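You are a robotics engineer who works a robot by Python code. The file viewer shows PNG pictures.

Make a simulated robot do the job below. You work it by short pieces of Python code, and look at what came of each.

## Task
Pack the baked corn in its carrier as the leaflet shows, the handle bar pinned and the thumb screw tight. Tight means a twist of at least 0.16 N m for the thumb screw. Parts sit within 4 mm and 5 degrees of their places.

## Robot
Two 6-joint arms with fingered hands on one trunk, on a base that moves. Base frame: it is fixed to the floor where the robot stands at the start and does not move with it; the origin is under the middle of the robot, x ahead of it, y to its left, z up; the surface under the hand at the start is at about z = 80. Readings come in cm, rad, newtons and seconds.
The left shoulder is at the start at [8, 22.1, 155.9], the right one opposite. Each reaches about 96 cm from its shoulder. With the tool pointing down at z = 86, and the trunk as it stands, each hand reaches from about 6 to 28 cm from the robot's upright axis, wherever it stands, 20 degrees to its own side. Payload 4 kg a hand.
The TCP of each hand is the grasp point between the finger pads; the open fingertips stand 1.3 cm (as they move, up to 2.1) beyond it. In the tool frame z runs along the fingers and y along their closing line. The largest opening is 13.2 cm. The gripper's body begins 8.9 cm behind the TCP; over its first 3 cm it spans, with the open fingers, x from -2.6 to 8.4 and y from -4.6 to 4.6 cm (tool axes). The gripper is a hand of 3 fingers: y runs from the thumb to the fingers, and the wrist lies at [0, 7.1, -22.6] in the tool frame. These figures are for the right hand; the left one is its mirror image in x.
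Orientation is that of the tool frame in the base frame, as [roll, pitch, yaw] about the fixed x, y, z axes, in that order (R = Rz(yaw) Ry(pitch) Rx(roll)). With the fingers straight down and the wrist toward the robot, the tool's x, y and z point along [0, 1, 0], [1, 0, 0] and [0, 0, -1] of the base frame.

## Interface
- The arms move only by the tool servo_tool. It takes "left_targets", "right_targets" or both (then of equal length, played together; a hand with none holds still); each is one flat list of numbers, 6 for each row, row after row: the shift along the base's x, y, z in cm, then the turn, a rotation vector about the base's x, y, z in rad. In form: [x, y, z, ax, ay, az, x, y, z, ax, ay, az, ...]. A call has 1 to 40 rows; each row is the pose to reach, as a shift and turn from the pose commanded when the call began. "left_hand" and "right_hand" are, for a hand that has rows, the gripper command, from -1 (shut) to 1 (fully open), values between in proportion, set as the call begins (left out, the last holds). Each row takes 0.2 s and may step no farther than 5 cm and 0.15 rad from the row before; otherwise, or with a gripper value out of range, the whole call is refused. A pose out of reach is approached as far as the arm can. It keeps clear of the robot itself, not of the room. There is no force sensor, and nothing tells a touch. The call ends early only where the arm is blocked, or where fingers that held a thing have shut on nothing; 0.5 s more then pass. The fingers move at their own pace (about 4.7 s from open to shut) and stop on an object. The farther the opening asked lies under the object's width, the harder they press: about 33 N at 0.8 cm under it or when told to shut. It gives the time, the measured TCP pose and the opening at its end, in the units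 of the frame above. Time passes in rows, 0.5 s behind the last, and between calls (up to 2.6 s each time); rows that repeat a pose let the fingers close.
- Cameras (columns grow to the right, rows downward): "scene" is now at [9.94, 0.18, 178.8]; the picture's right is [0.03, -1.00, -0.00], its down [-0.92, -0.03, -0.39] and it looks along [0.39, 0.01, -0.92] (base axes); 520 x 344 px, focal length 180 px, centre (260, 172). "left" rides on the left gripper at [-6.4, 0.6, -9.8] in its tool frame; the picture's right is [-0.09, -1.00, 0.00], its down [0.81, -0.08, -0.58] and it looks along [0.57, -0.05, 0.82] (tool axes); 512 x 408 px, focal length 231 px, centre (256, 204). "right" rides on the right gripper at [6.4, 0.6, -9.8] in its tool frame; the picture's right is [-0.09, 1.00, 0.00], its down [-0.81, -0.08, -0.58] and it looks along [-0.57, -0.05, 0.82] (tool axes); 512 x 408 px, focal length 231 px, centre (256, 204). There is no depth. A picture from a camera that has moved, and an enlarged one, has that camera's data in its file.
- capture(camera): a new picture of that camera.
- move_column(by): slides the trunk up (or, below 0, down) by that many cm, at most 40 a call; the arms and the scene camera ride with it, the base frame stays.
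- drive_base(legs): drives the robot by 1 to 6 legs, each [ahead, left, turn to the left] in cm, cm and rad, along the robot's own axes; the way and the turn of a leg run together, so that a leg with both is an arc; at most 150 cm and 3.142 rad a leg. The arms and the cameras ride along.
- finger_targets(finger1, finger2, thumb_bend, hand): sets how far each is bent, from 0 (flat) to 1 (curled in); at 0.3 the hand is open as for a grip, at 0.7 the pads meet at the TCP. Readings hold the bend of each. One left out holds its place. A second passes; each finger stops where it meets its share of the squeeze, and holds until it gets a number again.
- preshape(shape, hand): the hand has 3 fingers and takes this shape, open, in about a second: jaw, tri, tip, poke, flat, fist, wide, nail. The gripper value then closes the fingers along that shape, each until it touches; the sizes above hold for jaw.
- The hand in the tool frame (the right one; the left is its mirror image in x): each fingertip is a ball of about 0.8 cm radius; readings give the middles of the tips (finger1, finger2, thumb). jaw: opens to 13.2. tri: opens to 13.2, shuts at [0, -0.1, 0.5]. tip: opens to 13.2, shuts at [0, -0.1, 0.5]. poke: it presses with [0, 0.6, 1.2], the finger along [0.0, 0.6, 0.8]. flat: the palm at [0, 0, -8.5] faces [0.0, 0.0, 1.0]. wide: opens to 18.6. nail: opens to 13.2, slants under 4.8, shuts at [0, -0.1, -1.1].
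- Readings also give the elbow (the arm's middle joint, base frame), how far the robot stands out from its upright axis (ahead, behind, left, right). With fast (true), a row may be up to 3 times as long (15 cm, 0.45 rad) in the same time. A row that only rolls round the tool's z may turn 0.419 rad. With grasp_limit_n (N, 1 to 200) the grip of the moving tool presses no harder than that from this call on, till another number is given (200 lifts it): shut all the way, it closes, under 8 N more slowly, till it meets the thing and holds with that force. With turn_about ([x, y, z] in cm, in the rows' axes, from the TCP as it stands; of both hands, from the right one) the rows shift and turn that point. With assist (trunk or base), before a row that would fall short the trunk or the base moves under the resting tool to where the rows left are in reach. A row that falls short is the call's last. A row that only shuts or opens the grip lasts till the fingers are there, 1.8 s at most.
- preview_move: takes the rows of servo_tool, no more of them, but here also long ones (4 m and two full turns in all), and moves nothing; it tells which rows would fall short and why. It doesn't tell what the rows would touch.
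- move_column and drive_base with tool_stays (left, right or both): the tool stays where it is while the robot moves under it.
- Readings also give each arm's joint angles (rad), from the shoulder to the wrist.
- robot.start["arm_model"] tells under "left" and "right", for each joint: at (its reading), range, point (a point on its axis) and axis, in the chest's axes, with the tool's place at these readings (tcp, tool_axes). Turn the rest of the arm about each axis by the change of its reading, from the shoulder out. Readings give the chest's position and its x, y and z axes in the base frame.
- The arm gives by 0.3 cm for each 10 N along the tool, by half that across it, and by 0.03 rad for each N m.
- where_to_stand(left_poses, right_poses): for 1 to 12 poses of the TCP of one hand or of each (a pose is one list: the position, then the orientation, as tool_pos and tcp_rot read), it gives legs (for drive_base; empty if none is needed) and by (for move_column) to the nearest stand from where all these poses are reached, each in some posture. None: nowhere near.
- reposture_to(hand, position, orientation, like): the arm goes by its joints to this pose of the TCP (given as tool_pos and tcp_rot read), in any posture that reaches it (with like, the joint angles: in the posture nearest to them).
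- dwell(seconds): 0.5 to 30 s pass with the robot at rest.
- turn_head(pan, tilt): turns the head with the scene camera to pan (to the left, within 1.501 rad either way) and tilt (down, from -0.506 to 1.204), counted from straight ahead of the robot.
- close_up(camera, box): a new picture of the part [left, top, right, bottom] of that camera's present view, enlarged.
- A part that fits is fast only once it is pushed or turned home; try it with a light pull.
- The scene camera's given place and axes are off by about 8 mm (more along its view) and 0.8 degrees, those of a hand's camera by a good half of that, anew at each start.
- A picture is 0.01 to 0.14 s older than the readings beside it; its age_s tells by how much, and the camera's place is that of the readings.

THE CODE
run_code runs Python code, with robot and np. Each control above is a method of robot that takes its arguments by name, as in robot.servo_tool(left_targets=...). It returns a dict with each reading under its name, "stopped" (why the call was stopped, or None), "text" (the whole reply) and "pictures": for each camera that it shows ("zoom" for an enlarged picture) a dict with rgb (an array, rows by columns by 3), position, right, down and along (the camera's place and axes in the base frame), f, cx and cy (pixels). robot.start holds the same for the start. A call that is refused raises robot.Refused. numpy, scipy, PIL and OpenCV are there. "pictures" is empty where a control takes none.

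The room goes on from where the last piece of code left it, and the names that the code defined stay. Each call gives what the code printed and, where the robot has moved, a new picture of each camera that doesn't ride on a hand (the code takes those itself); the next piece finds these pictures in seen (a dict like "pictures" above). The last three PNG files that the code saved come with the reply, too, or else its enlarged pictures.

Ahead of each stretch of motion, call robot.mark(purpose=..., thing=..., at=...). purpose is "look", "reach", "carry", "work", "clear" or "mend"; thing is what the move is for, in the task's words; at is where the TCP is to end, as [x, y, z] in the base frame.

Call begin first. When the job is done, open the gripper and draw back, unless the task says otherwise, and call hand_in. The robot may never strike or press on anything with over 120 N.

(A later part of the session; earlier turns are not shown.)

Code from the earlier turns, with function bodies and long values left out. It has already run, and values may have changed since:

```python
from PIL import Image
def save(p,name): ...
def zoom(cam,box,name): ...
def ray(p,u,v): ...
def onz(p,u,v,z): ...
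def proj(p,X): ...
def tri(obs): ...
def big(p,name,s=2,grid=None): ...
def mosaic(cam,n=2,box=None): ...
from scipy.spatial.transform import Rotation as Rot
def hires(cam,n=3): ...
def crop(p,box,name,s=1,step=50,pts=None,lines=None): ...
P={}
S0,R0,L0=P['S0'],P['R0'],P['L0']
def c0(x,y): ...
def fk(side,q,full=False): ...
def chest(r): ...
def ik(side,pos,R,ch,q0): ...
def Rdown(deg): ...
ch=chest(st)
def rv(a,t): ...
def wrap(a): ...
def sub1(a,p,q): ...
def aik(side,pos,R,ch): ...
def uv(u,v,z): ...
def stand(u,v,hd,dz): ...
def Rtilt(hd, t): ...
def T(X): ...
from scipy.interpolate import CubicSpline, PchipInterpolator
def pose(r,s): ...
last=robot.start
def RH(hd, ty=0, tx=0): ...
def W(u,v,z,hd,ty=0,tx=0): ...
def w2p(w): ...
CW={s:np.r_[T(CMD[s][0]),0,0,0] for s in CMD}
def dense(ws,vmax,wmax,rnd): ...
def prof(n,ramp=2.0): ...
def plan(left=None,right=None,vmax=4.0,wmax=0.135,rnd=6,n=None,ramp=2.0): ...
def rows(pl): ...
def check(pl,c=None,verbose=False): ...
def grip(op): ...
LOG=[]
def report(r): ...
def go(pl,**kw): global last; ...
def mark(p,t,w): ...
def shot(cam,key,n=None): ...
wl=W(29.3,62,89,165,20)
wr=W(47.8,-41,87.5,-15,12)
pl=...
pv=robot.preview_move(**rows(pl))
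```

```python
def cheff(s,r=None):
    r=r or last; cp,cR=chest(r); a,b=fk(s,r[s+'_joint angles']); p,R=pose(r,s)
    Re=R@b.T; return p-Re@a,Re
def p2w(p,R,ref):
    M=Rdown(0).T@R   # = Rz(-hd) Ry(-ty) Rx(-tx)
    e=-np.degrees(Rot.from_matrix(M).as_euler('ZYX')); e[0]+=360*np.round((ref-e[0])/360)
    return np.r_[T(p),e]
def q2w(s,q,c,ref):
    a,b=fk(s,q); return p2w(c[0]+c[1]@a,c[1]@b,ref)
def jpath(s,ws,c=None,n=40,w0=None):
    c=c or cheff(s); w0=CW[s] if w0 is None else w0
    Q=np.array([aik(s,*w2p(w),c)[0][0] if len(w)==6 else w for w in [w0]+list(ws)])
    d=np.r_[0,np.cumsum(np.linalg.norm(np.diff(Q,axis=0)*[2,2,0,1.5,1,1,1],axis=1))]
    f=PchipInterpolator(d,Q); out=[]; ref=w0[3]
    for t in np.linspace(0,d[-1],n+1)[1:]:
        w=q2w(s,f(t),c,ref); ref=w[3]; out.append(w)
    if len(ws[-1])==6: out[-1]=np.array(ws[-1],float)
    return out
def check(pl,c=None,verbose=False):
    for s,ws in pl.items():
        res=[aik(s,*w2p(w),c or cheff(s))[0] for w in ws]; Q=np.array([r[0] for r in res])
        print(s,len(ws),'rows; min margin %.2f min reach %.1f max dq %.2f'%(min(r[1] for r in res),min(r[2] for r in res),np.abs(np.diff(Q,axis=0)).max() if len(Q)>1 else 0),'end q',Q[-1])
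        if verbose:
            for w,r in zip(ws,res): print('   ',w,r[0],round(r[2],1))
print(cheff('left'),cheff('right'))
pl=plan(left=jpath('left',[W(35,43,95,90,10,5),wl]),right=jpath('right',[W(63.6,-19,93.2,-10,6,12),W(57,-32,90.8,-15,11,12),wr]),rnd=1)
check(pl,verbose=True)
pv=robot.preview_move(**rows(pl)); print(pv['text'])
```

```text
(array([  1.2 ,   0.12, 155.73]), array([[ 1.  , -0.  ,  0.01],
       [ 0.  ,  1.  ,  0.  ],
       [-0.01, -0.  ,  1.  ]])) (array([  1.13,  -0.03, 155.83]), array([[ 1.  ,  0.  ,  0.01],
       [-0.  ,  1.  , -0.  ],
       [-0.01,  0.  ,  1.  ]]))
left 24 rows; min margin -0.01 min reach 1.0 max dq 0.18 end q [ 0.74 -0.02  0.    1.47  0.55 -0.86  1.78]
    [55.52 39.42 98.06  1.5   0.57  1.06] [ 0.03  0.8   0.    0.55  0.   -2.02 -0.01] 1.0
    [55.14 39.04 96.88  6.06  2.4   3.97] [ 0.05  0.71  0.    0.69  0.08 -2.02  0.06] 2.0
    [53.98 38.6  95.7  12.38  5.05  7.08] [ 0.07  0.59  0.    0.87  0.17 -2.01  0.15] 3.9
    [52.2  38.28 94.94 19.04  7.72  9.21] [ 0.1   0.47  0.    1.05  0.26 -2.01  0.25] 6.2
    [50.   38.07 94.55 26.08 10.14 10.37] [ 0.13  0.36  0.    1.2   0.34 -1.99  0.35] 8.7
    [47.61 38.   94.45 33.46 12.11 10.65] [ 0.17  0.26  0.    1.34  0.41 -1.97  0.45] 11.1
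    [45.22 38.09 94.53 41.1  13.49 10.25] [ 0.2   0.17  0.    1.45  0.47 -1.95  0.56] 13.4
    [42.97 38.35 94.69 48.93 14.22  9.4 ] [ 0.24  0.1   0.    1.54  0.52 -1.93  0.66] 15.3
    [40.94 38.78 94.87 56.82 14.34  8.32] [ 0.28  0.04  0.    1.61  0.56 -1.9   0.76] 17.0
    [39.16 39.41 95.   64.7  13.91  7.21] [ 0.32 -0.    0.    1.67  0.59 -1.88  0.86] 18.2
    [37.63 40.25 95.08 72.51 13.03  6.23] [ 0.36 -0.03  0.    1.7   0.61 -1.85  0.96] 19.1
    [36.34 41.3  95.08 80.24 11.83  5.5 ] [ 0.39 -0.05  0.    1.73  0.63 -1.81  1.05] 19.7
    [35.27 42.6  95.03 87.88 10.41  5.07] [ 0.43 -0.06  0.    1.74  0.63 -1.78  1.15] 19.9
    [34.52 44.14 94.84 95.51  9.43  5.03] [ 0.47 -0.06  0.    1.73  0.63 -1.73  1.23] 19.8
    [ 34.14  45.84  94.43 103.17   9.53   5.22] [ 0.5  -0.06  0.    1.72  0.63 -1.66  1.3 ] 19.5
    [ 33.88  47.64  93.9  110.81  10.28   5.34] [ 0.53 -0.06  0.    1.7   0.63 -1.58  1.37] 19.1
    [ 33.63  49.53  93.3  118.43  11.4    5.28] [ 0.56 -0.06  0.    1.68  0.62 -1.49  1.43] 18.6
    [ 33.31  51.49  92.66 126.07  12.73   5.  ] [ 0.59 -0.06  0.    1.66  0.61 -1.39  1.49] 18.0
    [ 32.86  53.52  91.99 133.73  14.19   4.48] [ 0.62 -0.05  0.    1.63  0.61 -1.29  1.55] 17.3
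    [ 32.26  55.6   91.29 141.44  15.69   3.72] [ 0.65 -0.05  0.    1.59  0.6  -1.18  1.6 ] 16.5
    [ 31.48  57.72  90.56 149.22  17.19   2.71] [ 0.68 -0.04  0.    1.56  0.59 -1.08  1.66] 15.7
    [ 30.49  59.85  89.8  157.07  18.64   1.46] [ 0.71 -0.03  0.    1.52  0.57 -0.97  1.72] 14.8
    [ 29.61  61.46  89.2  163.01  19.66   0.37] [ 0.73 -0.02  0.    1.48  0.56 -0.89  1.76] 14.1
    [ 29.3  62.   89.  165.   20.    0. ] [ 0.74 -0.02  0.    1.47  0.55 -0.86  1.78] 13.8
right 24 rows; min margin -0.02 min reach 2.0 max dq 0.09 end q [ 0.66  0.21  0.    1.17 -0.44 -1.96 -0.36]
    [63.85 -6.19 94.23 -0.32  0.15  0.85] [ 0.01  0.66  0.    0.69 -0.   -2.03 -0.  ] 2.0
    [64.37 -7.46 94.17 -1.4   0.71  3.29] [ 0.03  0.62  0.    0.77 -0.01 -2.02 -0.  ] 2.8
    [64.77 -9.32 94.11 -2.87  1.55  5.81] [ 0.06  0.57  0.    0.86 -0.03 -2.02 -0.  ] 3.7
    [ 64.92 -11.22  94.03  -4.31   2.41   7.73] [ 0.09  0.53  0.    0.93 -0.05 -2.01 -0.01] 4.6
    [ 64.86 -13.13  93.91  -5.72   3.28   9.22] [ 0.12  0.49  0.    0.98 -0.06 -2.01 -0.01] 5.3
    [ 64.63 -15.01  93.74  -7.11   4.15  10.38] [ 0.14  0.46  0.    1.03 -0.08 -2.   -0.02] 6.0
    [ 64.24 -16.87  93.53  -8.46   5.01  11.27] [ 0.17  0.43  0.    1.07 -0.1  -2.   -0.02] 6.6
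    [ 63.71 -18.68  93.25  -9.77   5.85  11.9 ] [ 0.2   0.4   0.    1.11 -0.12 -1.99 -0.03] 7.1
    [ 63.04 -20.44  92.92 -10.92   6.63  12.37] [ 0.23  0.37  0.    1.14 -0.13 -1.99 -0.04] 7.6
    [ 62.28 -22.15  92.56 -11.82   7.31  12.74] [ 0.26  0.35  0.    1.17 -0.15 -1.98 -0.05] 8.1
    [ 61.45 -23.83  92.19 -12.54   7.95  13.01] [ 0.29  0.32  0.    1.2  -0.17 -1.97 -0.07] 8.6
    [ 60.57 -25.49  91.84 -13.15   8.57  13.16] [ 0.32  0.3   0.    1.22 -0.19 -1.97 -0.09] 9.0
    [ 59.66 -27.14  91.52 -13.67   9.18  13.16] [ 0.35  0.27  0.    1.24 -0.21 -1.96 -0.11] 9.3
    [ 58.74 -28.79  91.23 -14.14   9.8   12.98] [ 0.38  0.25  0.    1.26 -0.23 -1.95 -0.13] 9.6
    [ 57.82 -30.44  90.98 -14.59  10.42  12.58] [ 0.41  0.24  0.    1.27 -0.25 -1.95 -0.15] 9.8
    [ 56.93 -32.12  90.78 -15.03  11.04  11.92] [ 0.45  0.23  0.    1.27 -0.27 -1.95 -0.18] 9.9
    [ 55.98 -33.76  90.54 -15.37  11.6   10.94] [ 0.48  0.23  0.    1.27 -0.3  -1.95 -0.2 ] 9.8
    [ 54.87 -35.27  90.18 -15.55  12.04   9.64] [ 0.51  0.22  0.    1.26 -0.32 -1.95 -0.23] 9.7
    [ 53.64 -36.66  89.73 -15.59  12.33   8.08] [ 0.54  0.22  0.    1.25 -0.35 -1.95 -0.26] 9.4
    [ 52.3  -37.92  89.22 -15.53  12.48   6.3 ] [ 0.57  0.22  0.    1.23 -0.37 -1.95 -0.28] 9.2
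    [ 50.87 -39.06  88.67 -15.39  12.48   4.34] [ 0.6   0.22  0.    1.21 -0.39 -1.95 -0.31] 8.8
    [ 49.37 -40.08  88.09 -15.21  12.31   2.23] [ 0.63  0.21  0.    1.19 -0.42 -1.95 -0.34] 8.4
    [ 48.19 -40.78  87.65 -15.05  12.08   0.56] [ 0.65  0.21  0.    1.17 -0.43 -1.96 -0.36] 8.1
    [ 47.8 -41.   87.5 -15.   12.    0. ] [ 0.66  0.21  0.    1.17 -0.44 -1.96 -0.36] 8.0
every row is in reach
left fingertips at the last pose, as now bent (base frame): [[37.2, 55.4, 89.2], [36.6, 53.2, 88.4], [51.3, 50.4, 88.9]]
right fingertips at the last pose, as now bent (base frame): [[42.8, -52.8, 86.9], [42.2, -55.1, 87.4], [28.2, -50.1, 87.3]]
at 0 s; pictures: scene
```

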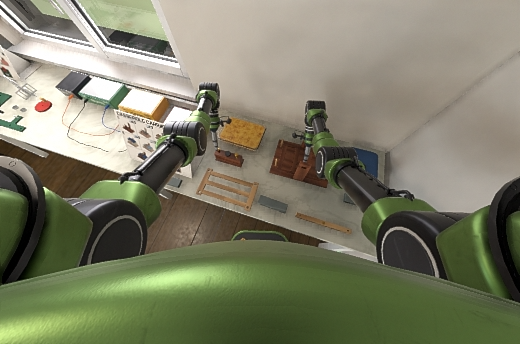

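```python
pl=plan(left=jpath('left',[W(33,43,95.8,90,10,7),wl]),right=jpath('right',[W(63.7,-11,93.4,-4,3,6),W(63.4,-24,92.2,-12,8,12),W(57,-34,90.5,-15,11,11),wr]),rnd=1)
check(pl); print(pl['right'][:16])
pv=robot.preview_move(**rows(pl)); print(pv['text'])
if 'fall short' not in pv['text']:
    mark('reach','heat packs',wr)
    r=go(pl,left_hand=grip(7.2),right_hand=grip(7.2))
    print(r['text'])
    S1=shot('scene','S1'); L1=shot('left','L1'); R1=shot('right','R1')
    crop(S1,[400,380,1600,1000],'a.png',1.3,50); crop(L1,[0,0,1536,1224],'b.png',1,100); crop(R1,[0,0,1536,1224],'c.png',1,100)
```

```text
left 24 rows; min margin -0.01 min reach 1.0 max dq 0.20 end q [ 0.74 -0.02  0.    1.47  0.55 -0.86  1.78]
right 24 rows; min margin -0.02 min reach 2.1 max dq 0.10 end q [ 0.66  0.21  0.    1.17 -0.44 -1.96 -0.36]
[[ 63.69  -6.08  94.13  -0.17   0.21   0.9 ]
 [ 63.81  -7.39  93.85  -1.17   1.03   3.21]
 [ 63.83  -9.32  93.61  -2.68   2.09   5.01]
 [ 63.69 -11.25  93.37  -4.19   3.12   6.12]
 [ 63.72 -13.18  93.15  -5.59   4.     7.17]
 [ 63.88 -15.11  92.97  -6.88   4.76   8.28]
 [ 64.02 -17.04  92.8   -8.09   5.47   9.33]
 [ 64.07 -18.98  92.65  -9.25   6.17  10.3 ]
 [ 63.98 -20.92  92.49 -10.35   6.87  11.13]
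 [ 63.7  -22.83  92.32 -11.39   7.57  11.75]
 [ 63.15 -24.69  92.12 -12.34   8.25  12.1 ]
 [ 62.39 -26.47  91.92 -13.13   8.84  12.4 ]
 [ 61.48 -28.18  91.72 -13.74   9.36  12.64]
 [ 60.43 -29.8   91.48 -14.2    9.83  12.69]
 [ 59.28 -31.34  91.2  -14.54  10.26  12.44]
 [ 58.05 -32.81  90.85 -14.81  10.67  11.81]]
every row is in reach
left fingertips at the last pose, as now bent (base frame): [[37.2, 55.4, 89.2], [36.6, 53.2, 88.4], [51.3, 50.4, 88.9]]
right fingertips at the last pose, as now bent (base frame): [[42.8, -52.8, 86.9], [42.2, -55.1, 87.4], [28.2, -50.1, 87.3]]
left uvz [53.24 38.95 95.66] err [ 23.94 -23.05   6.66] rot err(mrad) [   93.2   406.3 -2610.9] open 7.13 [0.49, 0.49, 0.48]
right uvz [63.99 -8.49 93.65] err [16.19 32.51  6.15] rot err(mrad) [188.7 -50.2 235.8] open 7.2 [0.48, 0.48, 0.48]
t 2.4 stopped None chest [0.41, 0.04, 155.89]
time_s: 2.4
left_tool_pos: [61.51, 23.84, 95.66]
left_tcp_rot: [3.002, 0.074, 1.783]
left_opening: 7.13
left_shape: jaw
left_bend: [0.49, 0.49, 0.48]
left_fingertips: [[-1.15, 4.23, 0.55], [1.15, 4.33, 0.46], [0.02, -4.51, 0.38]]
left_joint angles: [0.075, 0.56, 0.0, 0.918, 0.15, -2.019, 0.141]
left_elbow: [31.28, 23.87, 126.09]
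right_tool_pos: [59.61, -24.76, 93.65]
right_tcp_rot: [3.07, 0.028, 1.537]
right_opening: 7.2
right_shape: jaw
right_bend: [0.48, 0.48, 0.48]
right_fingertips: [[1.19, 4.4, 0.48], [-1.22, 4.3, 0.49], [-0.05, -4.5, 0.48]]
right_joint angles: [0.037, 0.578, 0.0, 0.819, -0.028, -2.019, 0.003]
right_elbow: [31.82, -22.58, 126.85]
right hand out of reach, approached as far as the arm can: row 3 (row 3: joint 5 at its end (1 is at the shoulder); short by 1.0 cm and 0.017 rad)
left joints allow a turn about the tool's z of: [0.0, -2.793]
right joints allow a turn about the tool's z of: [2.967, -2.967]
trunk travel left (down, up): [-81.1, 2.9]
robot x, y, heading: [0.13, -0.35, -0.002]
stands out: [70.7, 29.0, 30.9, 29.5]
chest position: [0.41, 0.04, 155.89]
chest axes: [[1.0, 0.0, -0.0033], [0.0, 1.0, -0.0001], [0.0033, 0.0001, 1.0]]
head pan, tilt: [0.028, 1.164]
at 2 s; pictures: scene, a.png, b.png, c.png
```

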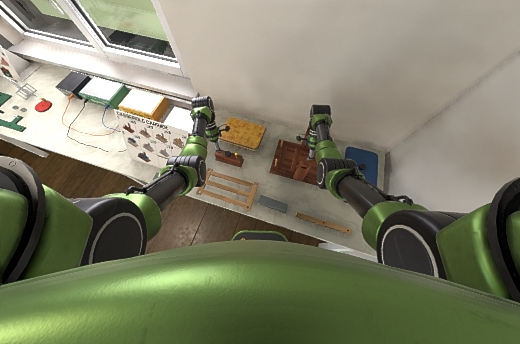

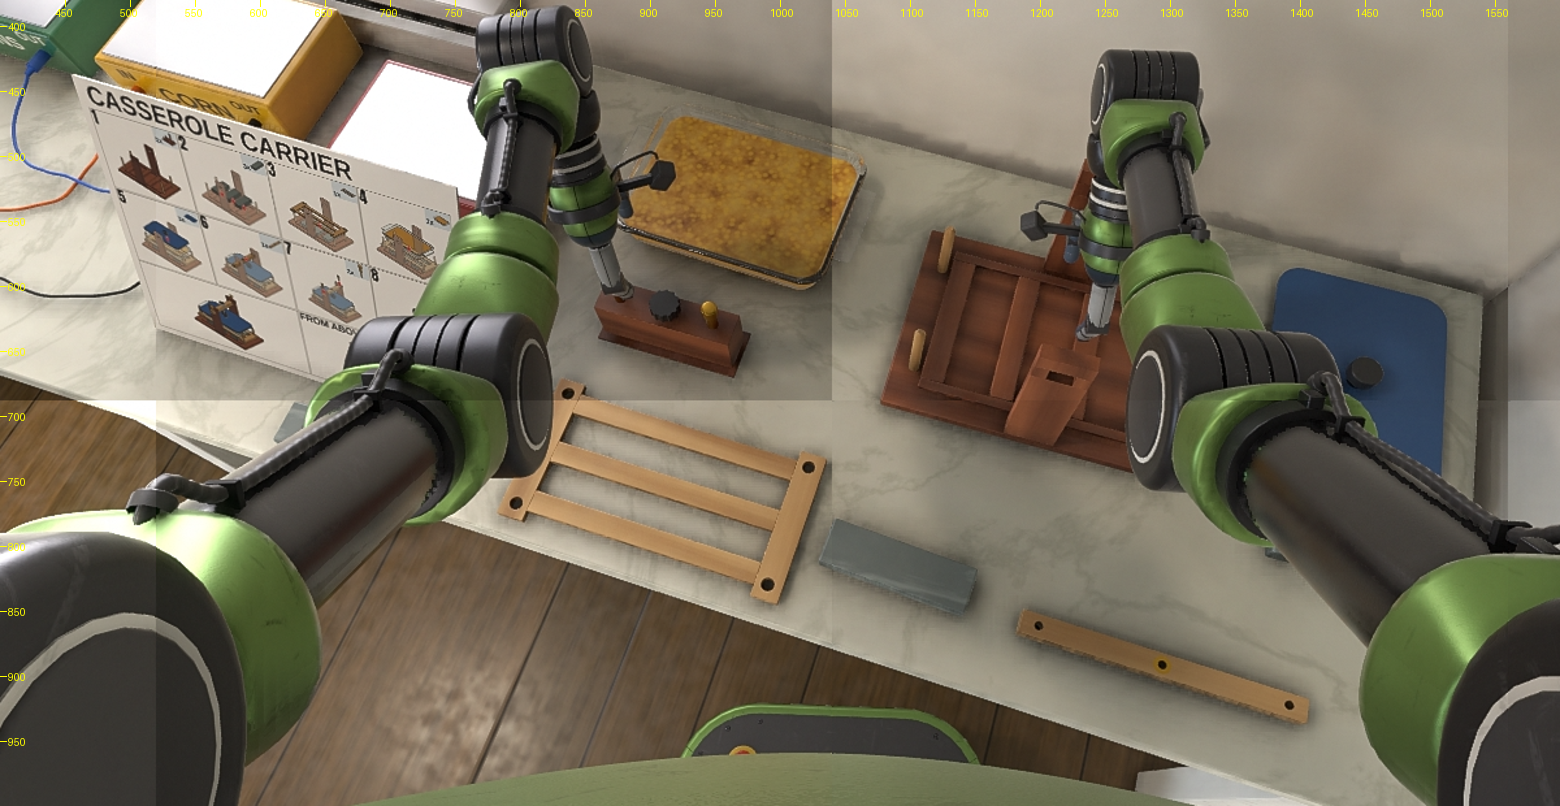

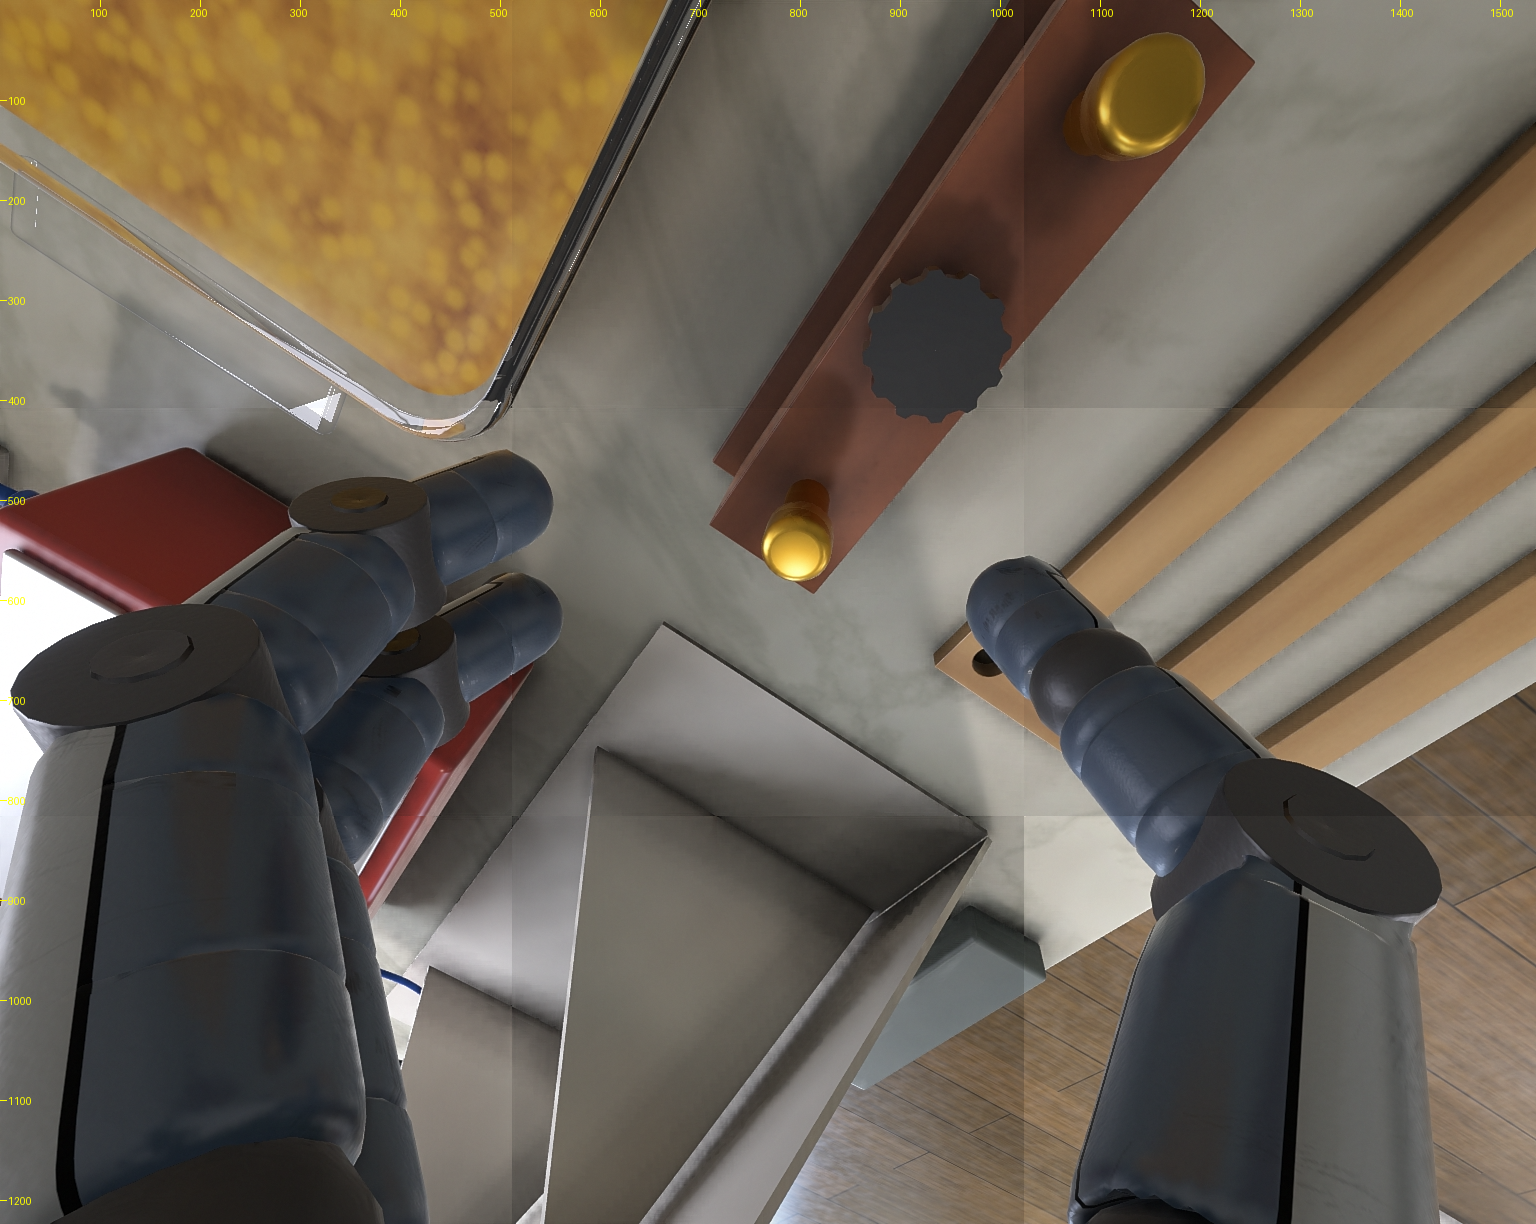

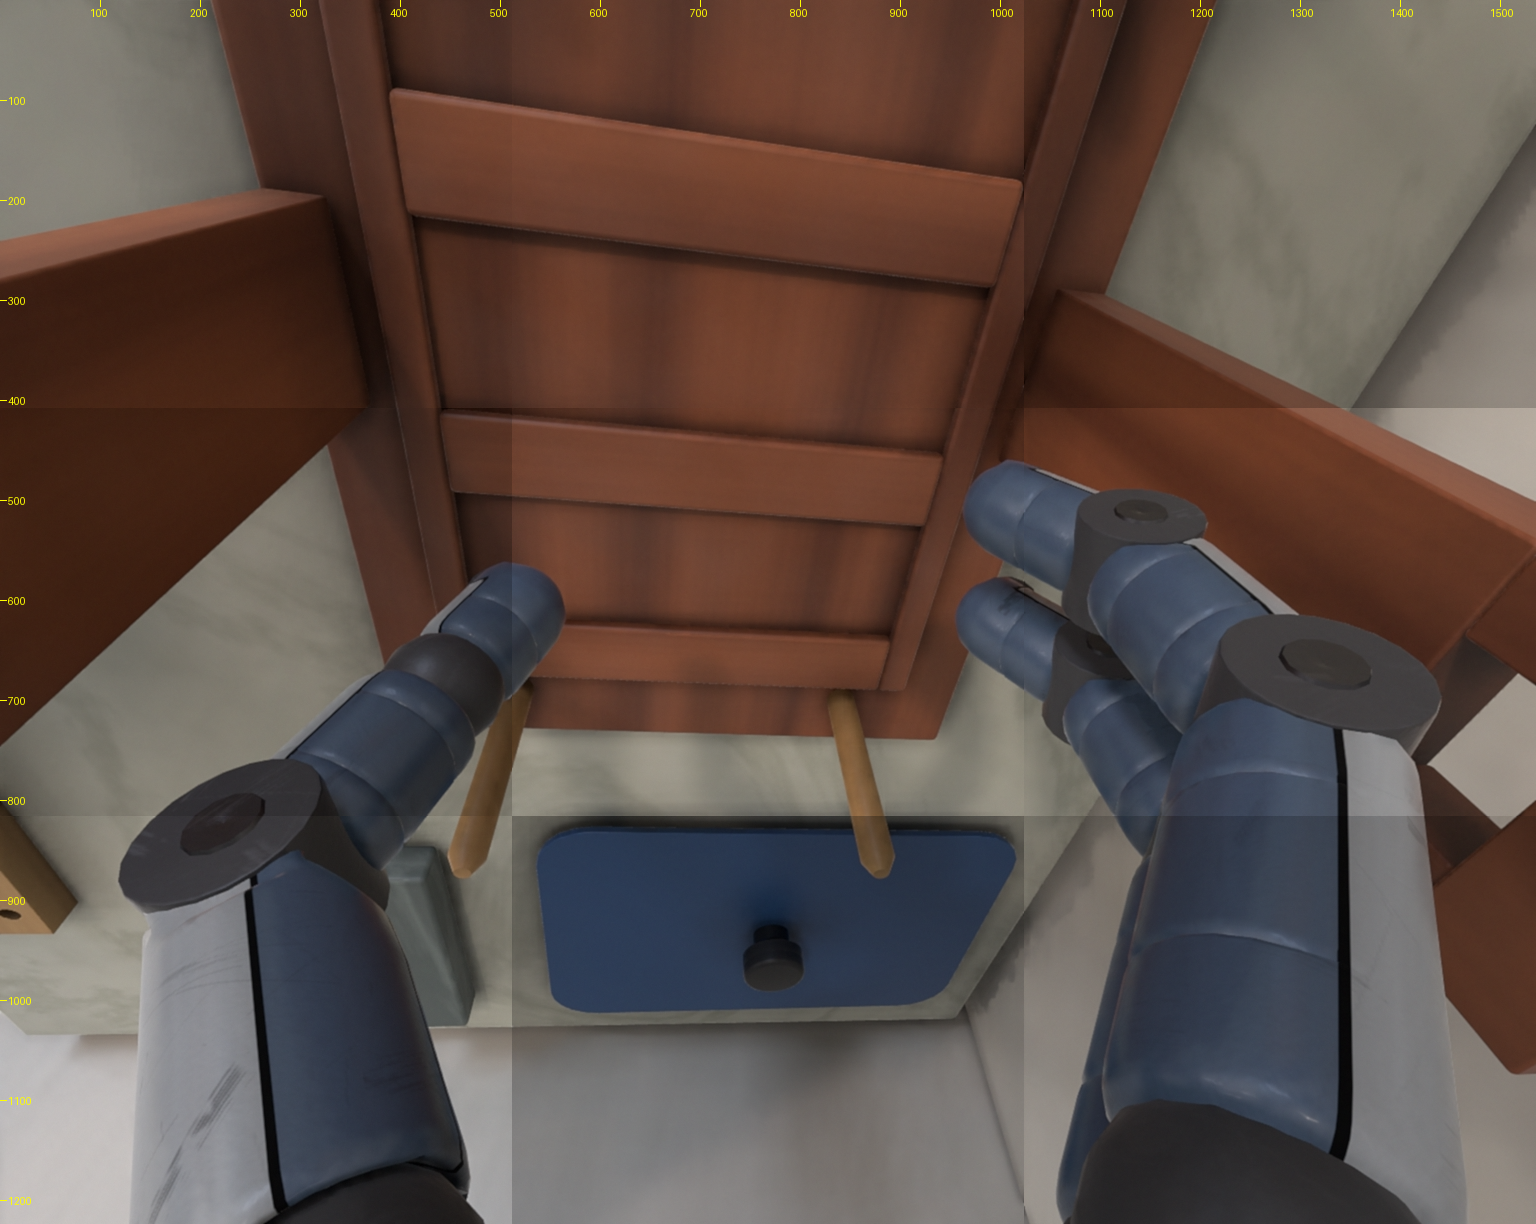

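```python
def resync(sides=('left','right'),ref=None):
    for s in sides: CW[s]=p2w(*pose(last,s),CW[s][3] if ref is None else ref)
resync(ref=0); print(CW)
def go(pl,**kw):
    global last
    r=robot.servo_tool(**rows(pl),**kw); last=r; LOG.append(r)
    bad=r['stopped'] or 'out of reach' in r['text']
    for s in pl:
        if bad:
            p,R=pose(r,s); i=np.argmin([np.linalg.norm(w2p(w)[0]-p)+10*Rot.from_matrix(w2p(w)[1]@R.T).magnitude() for w in pl[s]])
            CW[s]=p2w(p,R,pl[s][i][3]); print('!!! ended near row',i+1)
        else: CW[s]=np.array(pl[s][-1],float)
    report(r)
    extra=[k for k in r if k not in robot.start]
    for k in extra: print('  ',k,':',r[k])
    r['bad']=bool(bad)
    if bad: print(r['text'])
    return r
def ok(pl):
    check(pl); pv=robot.preview_move(**rows(pl))
    if 'fall short' in pv['text']: print(pv['text']); return False
    return True
zs=[zoom('scene',b,'z%d.png'%i) for i,b in enumerate([[114,112,159,142],[148,122,193,152],[122,135,167,165]])]
Image.fromarray(np.hstack([z['rgb'] for z in zs])).save('z0.png')
pl=plan(left=jpath('left',[W(47,38.3,95,36,12,17),W(33,43,95.8,90,12,8),wl]),right=jpath('right',[W(64.3,-13,93,-5,4,12),W(63.6,-24,92.0,-12,8,16),W(57,-34,90.3,-15,11,13),wr]),rnd=1)
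check(pl,verbose=True); print(ok(pl))
```

```text
{'left': array([53.24, 38.95, 95.66, 12.16,  4.24,  8.  ]), 'right': array([63.99, -8.49, 93.65, -1.94,  1.6 ,  4.1 ])}
left 23 rows; min margin -0.00 min reach 5.1 max dq 0.15 end q [ 0.73 -0.01  0.    1.46  0.56 -0.86  1.77]
    [53.03 38.64 95.44 13.26  4.91  9.24] [ 0.08  0.53  0.    0.97  0.17 -2.01  0.16] 5.1
    [52.13 38.13 95.04 17.18  6.71 12.35] [ 0.08  0.44  0.    1.11  0.22 -1.99  0.23] 7.1
    [50.53 38.01 94.89 23.34  8.79 15.13] [ 0.11  0.33  0.    1.25  0.28 -1.95  0.32] 9.6
    [48.66 38.16 94.93 30.1  10.64 16.61] [ 0.13  0.25  0.    1.38  0.34 -1.92  0.42] 11.9
    [46.63 38.34 95.01 37.24 12.24 16.95] [ 0.16  0.17  0.    1.48  0.39 -1.89  0.52] 14.0
    [44.36 38.73 95.08 44.68 13.38 16.16] [ 0.2   0.1   0.    1.56  0.43 -1.87  0.62] 15.8
    [42.01 39.25 95.18 52.26 14.08 14.77] [ 0.24  0.04  0.    1.63  0.48 -1.86  0.71] 17.4
    [39.74 39.78 95.33 59.88 14.35 13.13] [ 0.28 -0.01  0.    1.69  0.51 -1.84  0.8 ] 18.9
    [37.63 40.34 95.51 67.52 14.24 11.44] [ 0.33 -0.06  0.    1.74  0.55 -1.82  0.89] 20.1
    [35.74 40.98 95.67 75.13 13.76  9.89] [ 0.38 -0.09  0.    1.79  0.57 -1.81  0.97] 21.2
    [34.17 41.82 95.79 82.67 12.97  8.67] [ 0.42 -0.12  0.    1.81  0.59 -1.78  1.06] 21.9
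    [33.   43.03 95.79 90.12 12.    8.02] [ 0.46 -0.13  0.    1.83  0.6  -1.75  1.14] 22.2
    [32.23 44.51 95.59 97.53 11.35  7.81] [ 0.5  -0.13  0.    1.82  0.6  -1.71  1.22] 22.0
    [ 31.71  46.02  95.17 104.96  11.31   7.62] [ 0.53 -0.13  0.    1.81  0.6  -1.64  1.3 ] 21.7
    [ 31.34  47.59  94.6  112.4   11.7    7.34] [ 0.56 -0.12  0.    1.79  0.6  -1.57  1.37] 21.1
    [ 31.06  49.24  93.92 119.85  12.4    6.91] [ 0.59 -0.12  0.    1.76  0.6  -1.48  1.43] 20.4
    [ 30.83  51.01  93.16 127.3   13.34   6.31] [ 0.62 -0.11  0.    1.72  0.59 -1.39  1.49] 19.6
    [ 30.61  52.9   92.35 134.77  14.46   5.51] [ 0.64 -0.1   0.    1.68  0.59 -1.3   1.55] 18.6
    [ 30.37  54.94  91.5  142.26  15.7    4.49] [ 0.67 -0.08  0.    1.64  0.58 -1.19  1.61] 17.5
    [ 30.08  57.12  90.65 149.79  17.05   3.24] [ 0.69 -0.06  0.    1.59  0.58 -1.09  1.66] 16.3
    [ 29.73  59.47  89.81 157.37  18.49   1.75] [ 0.71 -0.04  0.    1.53  0.57 -0.97  1.72] 15.0
    [ 29.41  61.36  89.2  163.09  19.62   0.45] [ 0.73 -0.02  0.    1.48  0.56 -0.89  1.76] 13.9
    [ 29.3  62.   89.  165.   20.    0. ] [ 0.73 -0.01  0.    1.46  0.56 -0.86  1.77] 13.6
right 23 rows; min margin -0.01 min reach 3.6 max dq 0.08 end q [ 0.66  0.21  0.    1.17 -0.44 -1.96 -0.36]
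    [64.02 -8.63 93.58 -2.01  1.75  5.03] [ 0.04  0.56  0.    0.85 -0.03 -2.01  0.  ] 3.6
    [64.17 -9.55 93.41 -2.62  2.33  7.73] [ 0.05  0.51  0.    0.93 -0.04 -2.    0.  ] 4.6
    [ 64.31 -11.46  93.21  -3.95   3.27  10.53] [ 0.08  0.46  0.    1.01 -0.06 -1.98 -0.01] 5.6
    [ 64.3  -13.38  92.95  -5.26   4.17  12.27] [ 0.11  0.43  0.    1.06 -0.08 -1.96 -0.01] 6.3
    [ 64.38 -15.31  92.73  -6.57   4.94  13.47] [ 0.14  0.41  0.    1.08 -0.1  -1.95 -0.02] 6.7
    [ 64.46 -17.24  92.57  -7.86   5.64  14.43] [ 0.17  0.39  0.    1.1  -0.11 -1.93 -0.03] 7.0
    [ 64.45 -19.17  92.42  -9.13   6.31  15.18] [ 0.21  0.38  0.    1.11 -0.13 -1.92 -0.04] 7.2
    [ 64.29 -21.1   92.27 -10.33   6.98  15.72] [ 0.24  0.37  0.    1.13 -0.14 -1.91 -0.05] 7.4
    [ 63.91 -23.    92.1  -11.44   7.64  15.99] [ 0.27  0.36  0.    1.14 -0.16 -1.9  -0.06] 7.7
    [ 63.25 -24.81  91.9  -12.4    8.28  15.92] [ 0.3   0.34  0.    1.16 -0.18 -1.9  -0.08] 7.9
    [ 62.36 -26.51  91.64 -13.15   8.82  15.71] [ 0.33  0.32  0.    1.18 -0.19 -1.9  -0.1 ] 8.3
    [ 61.33 -28.13  91.36 -13.72   9.29  15.41] [ 0.37  0.3   0.    1.2  -0.21 -1.9  -0.12] 8.6
    [ 60.2  -29.68  91.06 -14.15   9.72  15.  ] [ 0.4   0.28  0.    1.22 -0.23 -1.9  -0.14] 9.0
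    [ 59.03 -31.2   90.77 -14.49  10.14  14.45] [ 0.43  0.26  0.    1.24 -0.25 -1.9  -0.17] 9.3
    [ 57.88 -32.74  90.5  -14.77  10.59  13.72] [ 0.46  0.24  0.    1.25 -0.27 -1.9  -0.19] 9.5
    [ 56.78 -34.31  90.24 -15.05  11.1   12.76] [ 0.49  0.23  0.    1.26 -0.29 -1.9  -0.22] 9.6
    [ 55.56 -35.78  89.91 -15.24  11.56  11.35] [ 0.52  0.22  0.    1.25 -0.31 -1.91 -0.24] 9.5
    [ 54.17 -37.07  89.48 -15.31  11.89   9.52] [ 0.55  0.22  0.    1.24 -0.34 -1.92 -0.27] 9.3
    [ 52.68 -38.21  89.   -15.3   12.1    7.4 ] [ 0.58  0.22  0.    1.23 -0.36 -1.92 -0.29] 9.1
    [ 51.11 -39.23  88.5  -15.24  12.19   5.08] [ 0.6   0.21  0.    1.21 -0.39 -1.93 -0.31] 8.8
    [ 49.47 -40.16  88.   -15.13  12.15   2.6 ] [ 0.63  0.21  0.    1.19 -0.41 -1.95 -0.34] 8.5
    [ 48.22 -40.79  87.62 -15.03  12.04   0.66] [ 0.65  0.21  0.    1.17 -0.43 -1.95 -0.35] 8.2
    [ 47.8 -41.   87.5 -15.   12.    0. ] [ 0.66  0.21  0.    1.17 -0.44 -1.96 -0.36] 8.1
left 23 rows; min margin -0.00 min reach 5.1 max dq 0.15 end q [ 0.73 -0.01  0.    1.46  0.56 -0.86  1.77]
right 23 rows; min margin -0.01 min reach 3.6 max dq 0.08 end q [ 0.66  0.21  0.    1.17 -0.44 -1.96 -0.36]
True
at 2 s; pictures: scene, z1.png, z2.png, z0.png
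```

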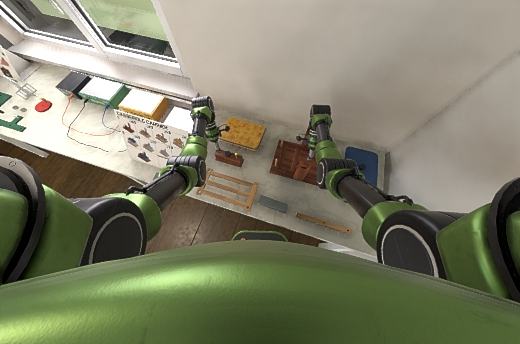

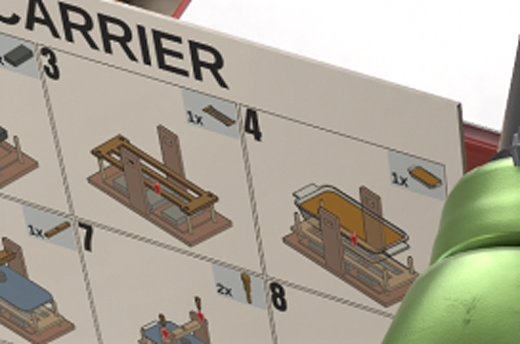

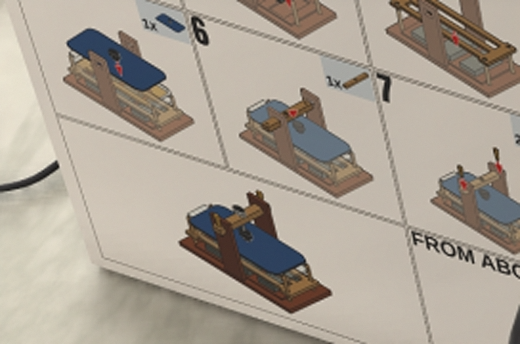

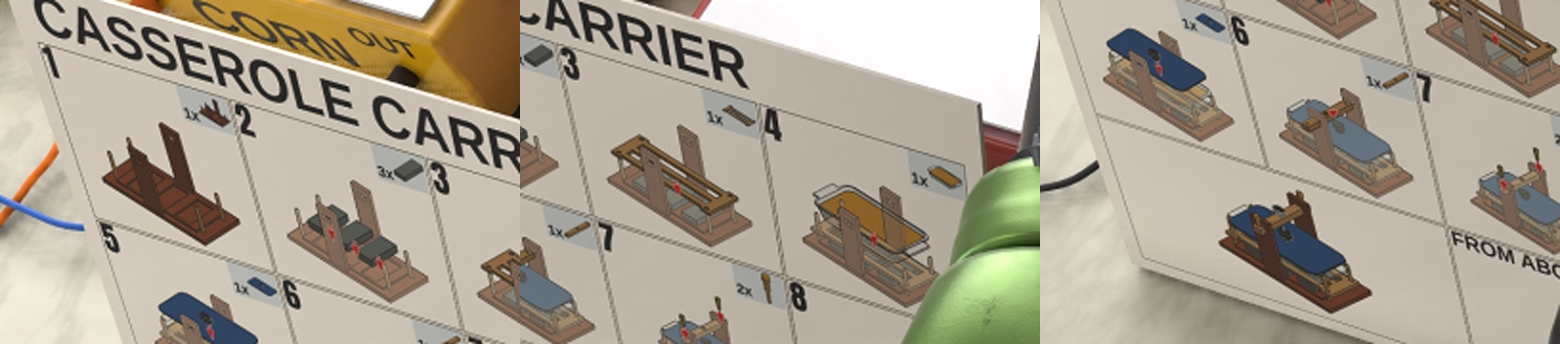

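```python
mark('reach','heat packs',wr)
r=go(pl)
S2=shot('scene','S2'); L2=shot('left','L2'); R2=shot('right','R2')
crop(S2,[400,380,1600,1000],'a.png',1.3,50); crop(L2,[0,0,1536,1224],'b.png',1,100); crop(R2,[0,0,1536,1224],'c.png',1,100)
```

```text
left uvz [29.41 61.97 89.23] err [ 0.11 -0.03  0.23] rot err(mrad) [-2.1  0.6 -1.2] open 7.14 [0.49, 0.49, 0.48]
right uvz [ 47.83 -40.67  87.56] err [0.03 0.33 0.06] rot err(mrad) [0.4 2.5 5.5] open 7.2 [0.48, 0.48, 0.48]
t 8.2 stopped None chest [0.22, -0.0, 155.81]
   left joints allow a turn about the tool's z of : [5.236, -0.698]
   right joints allow a turn about the tool's z of : [3.491, -2.618]
at 8 s; pictures: scene, a.png, b.png, c.png
```

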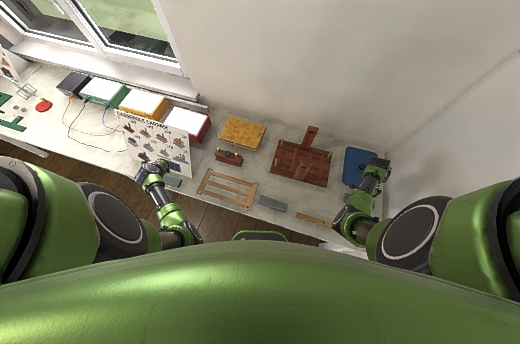

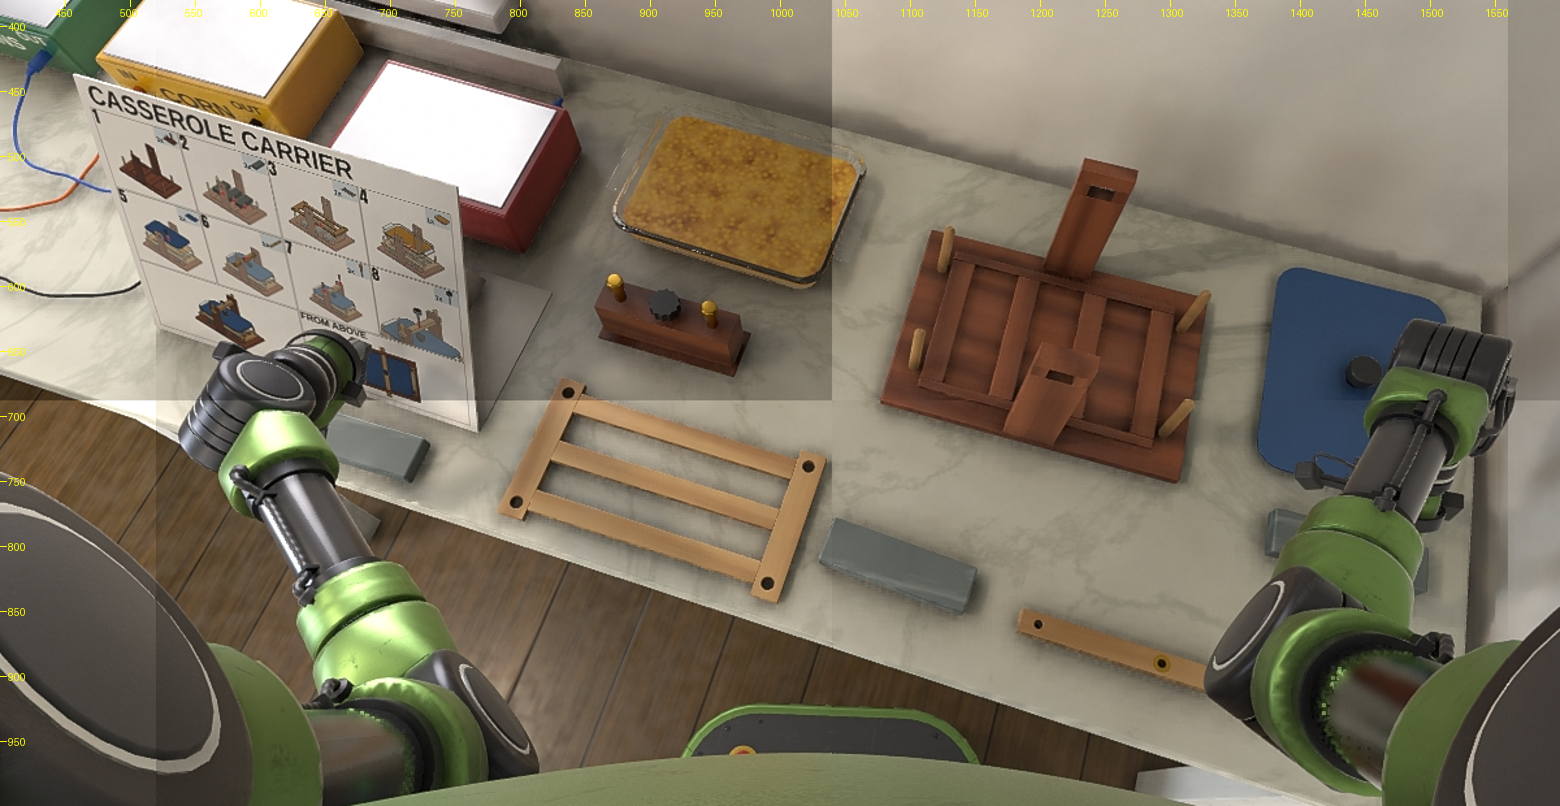

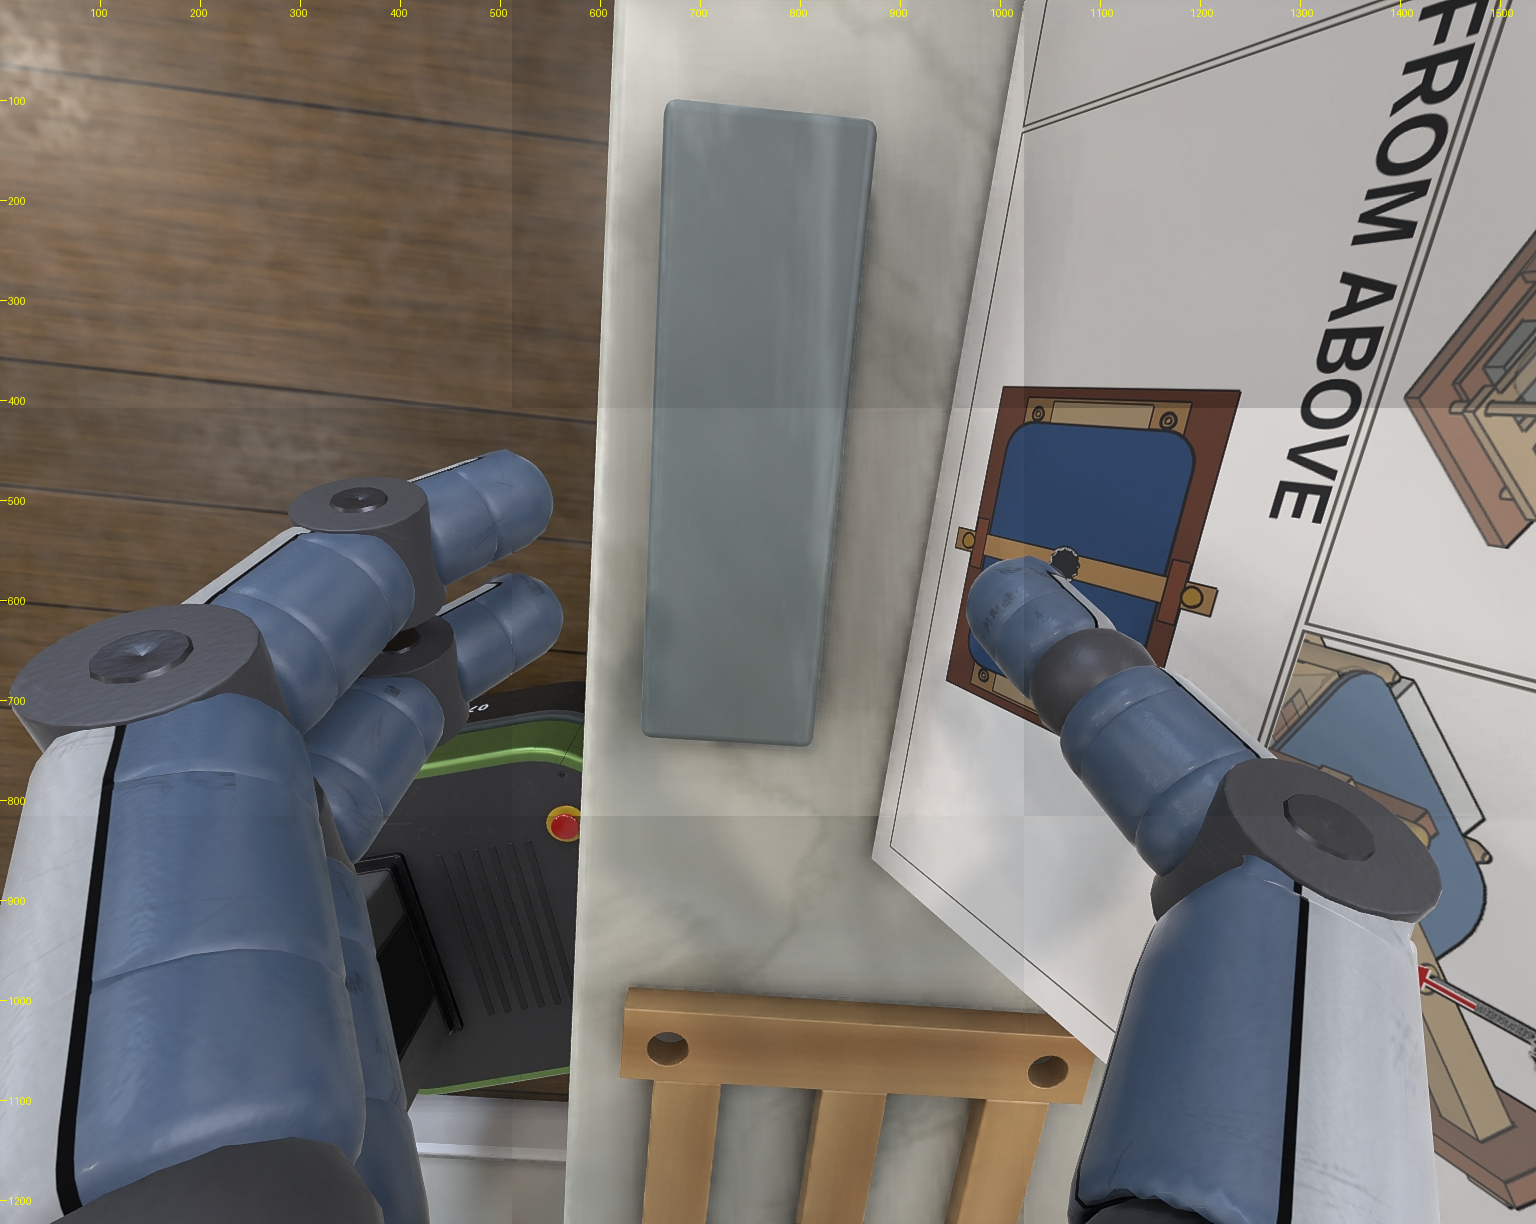

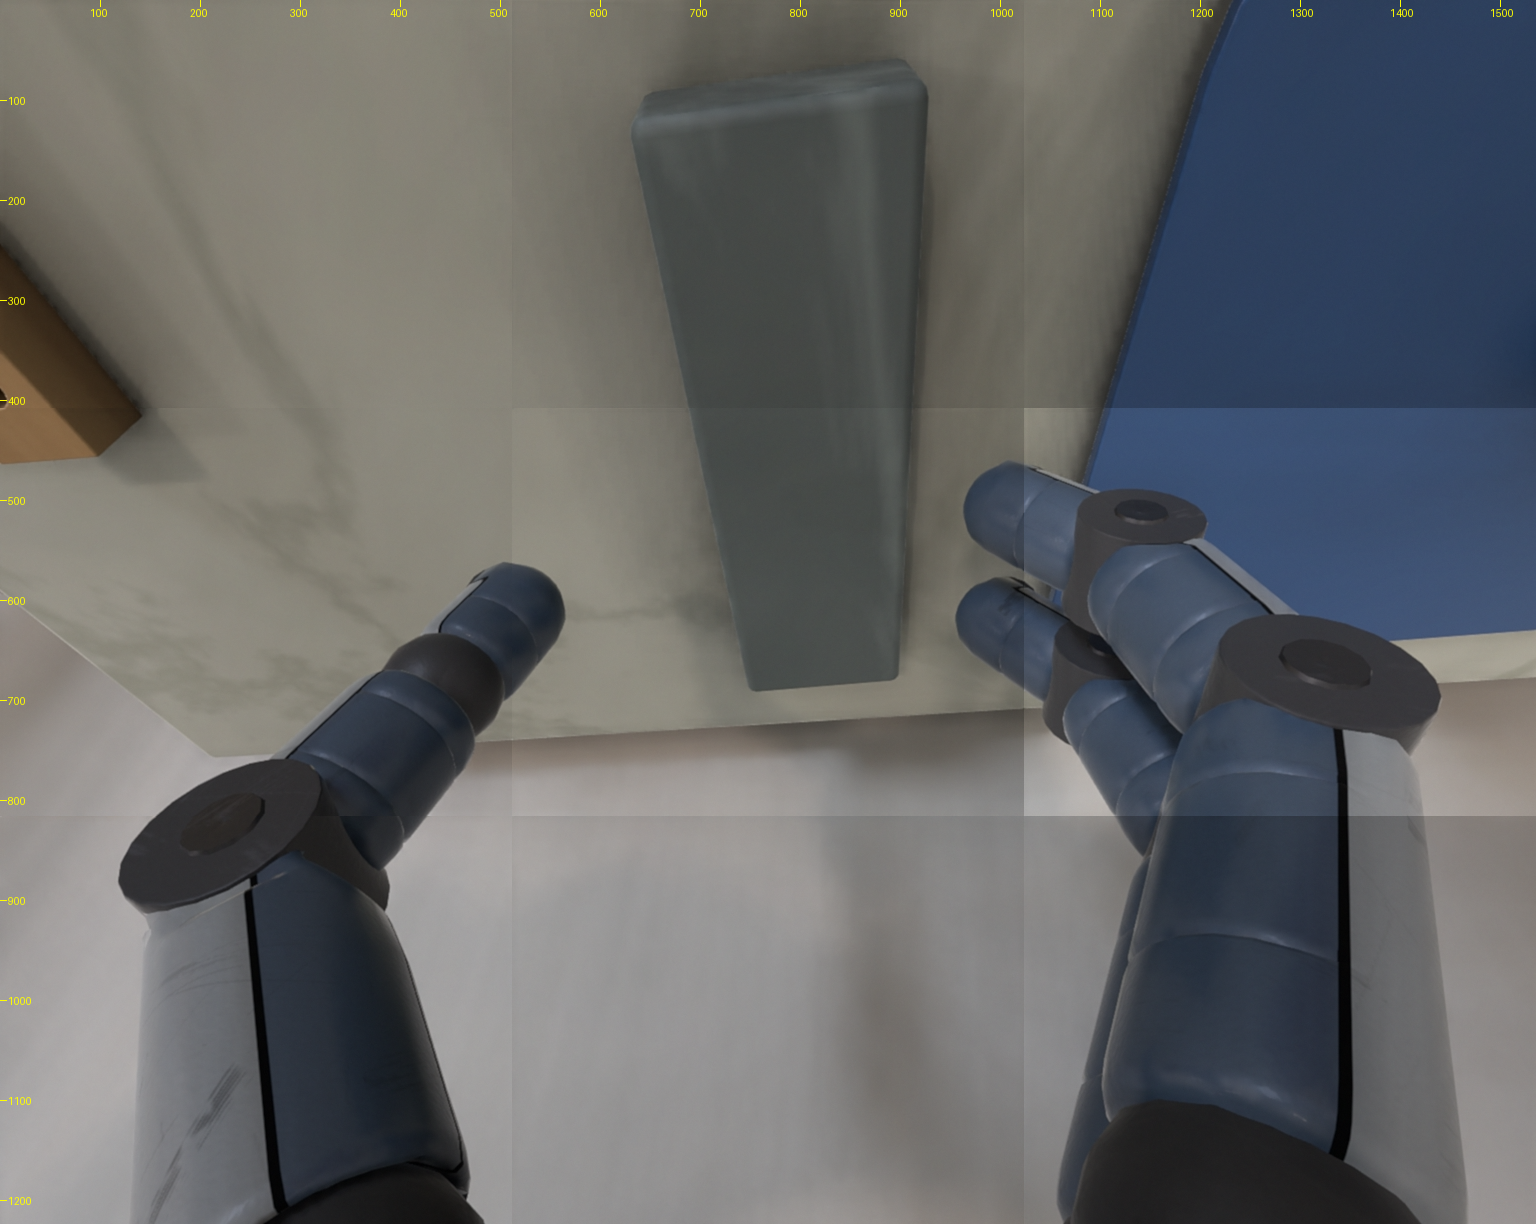

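```python
def region(cam,box,nx,ny,key):
    W_,H_=(520,344) if cam=='scene' else (512,408)
    x0,y0,w=box; h=w*H_/W_
    t=[[robot.close_up(camera=cam,box=[x0+i*w,y0+j*h,x0+(i+1)*w,y0+(j+1)*h])['pictures']['zoom'] for i in range(nx)] for j in range(ny)]
    p=dict(t[0][0]); p['rgb']=np.vstack([np.hstack([z['rgb'] for z in row]) for row in t]); p['cam']=cam
    p['read']={k:v for k,v in last.items() if k not in('pictures','arm_model')}; P[key]=p; return p
def full(p,name,s=1,step=100,**kw): crop(p,[0,0,p['rgb'].shape[1],p['rgb'].shape[0]],name,s,step,**kw)
full(region('scene',[112,108,30],3,4,'S2leaf'),'a.png',0.9)
full(region('scene',[262,120,26],3,4,'S2car'),'b.png')
full(region('scene',[190,110,34],3,5,'S2parts'),'c.png',0.9)
for k in ['R0','R1','R2','L0','L1','L2']:
    p=P[k]; a,R=pose(p['read'],p['cam'])
    print(k,R.T@(p['position']-a),np.round(R.T@p['along']*1000,1),np.round(R.T@p['right']*1000,1),p['f'],p['cx'],p['cy'])
for k in ['S0','S1','S2']: print(P[k]['position'],P[k]['along']*1000,P[k]['right']*1000)
```

```text
R0 [ 6.41  0.59 -9.81] [-574.2  -53.3  817. ] [-91.8 995.8   0.5] 693.0 767.9 611.9
R1 [ 6.51  0.48 -9.83] [-574.2  -53.3  817.1] [-92.7 995.7  -0.3] 693.0 767.9 611.9
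R2 [ 6.24  0.58 -9.65] [-573.9  -53.1  817.3] [-92.7 995.8  -0.4] 693.0 767.9 611.9
L0 [-6.41  0.48 -9.86] [572.6 -53.1 818.1] [ -93.3 -995.6    0.7] 693.0 767.9 611.9
L1 [-6.38  0.6  -9.75] [571.2 -53.7 819.1] [ -90.6 -995.9   -2.1] 693.0 767.9 611.9
L2 [-6.46  0.68 -9.73] [572.  -52.6 818.6] [ -94.5 -995.5    2.1] 693.0 767.9 611.9
[  9.94   0.18 178.8 ] [ 391.9   11.1 -919.9] [  28.2 -999.6   -0.1]
[  9.86   0.19 178.81] [ 392.4   11.1 -919.7] [  28.2 -999.6    0. ]
[  9.58   0.15 178.82] [ 393.8   11.3 -919.1] [  28.2 -999.6   -0.2]
at 8 s; pictures: a.png, b.png, c.png
```

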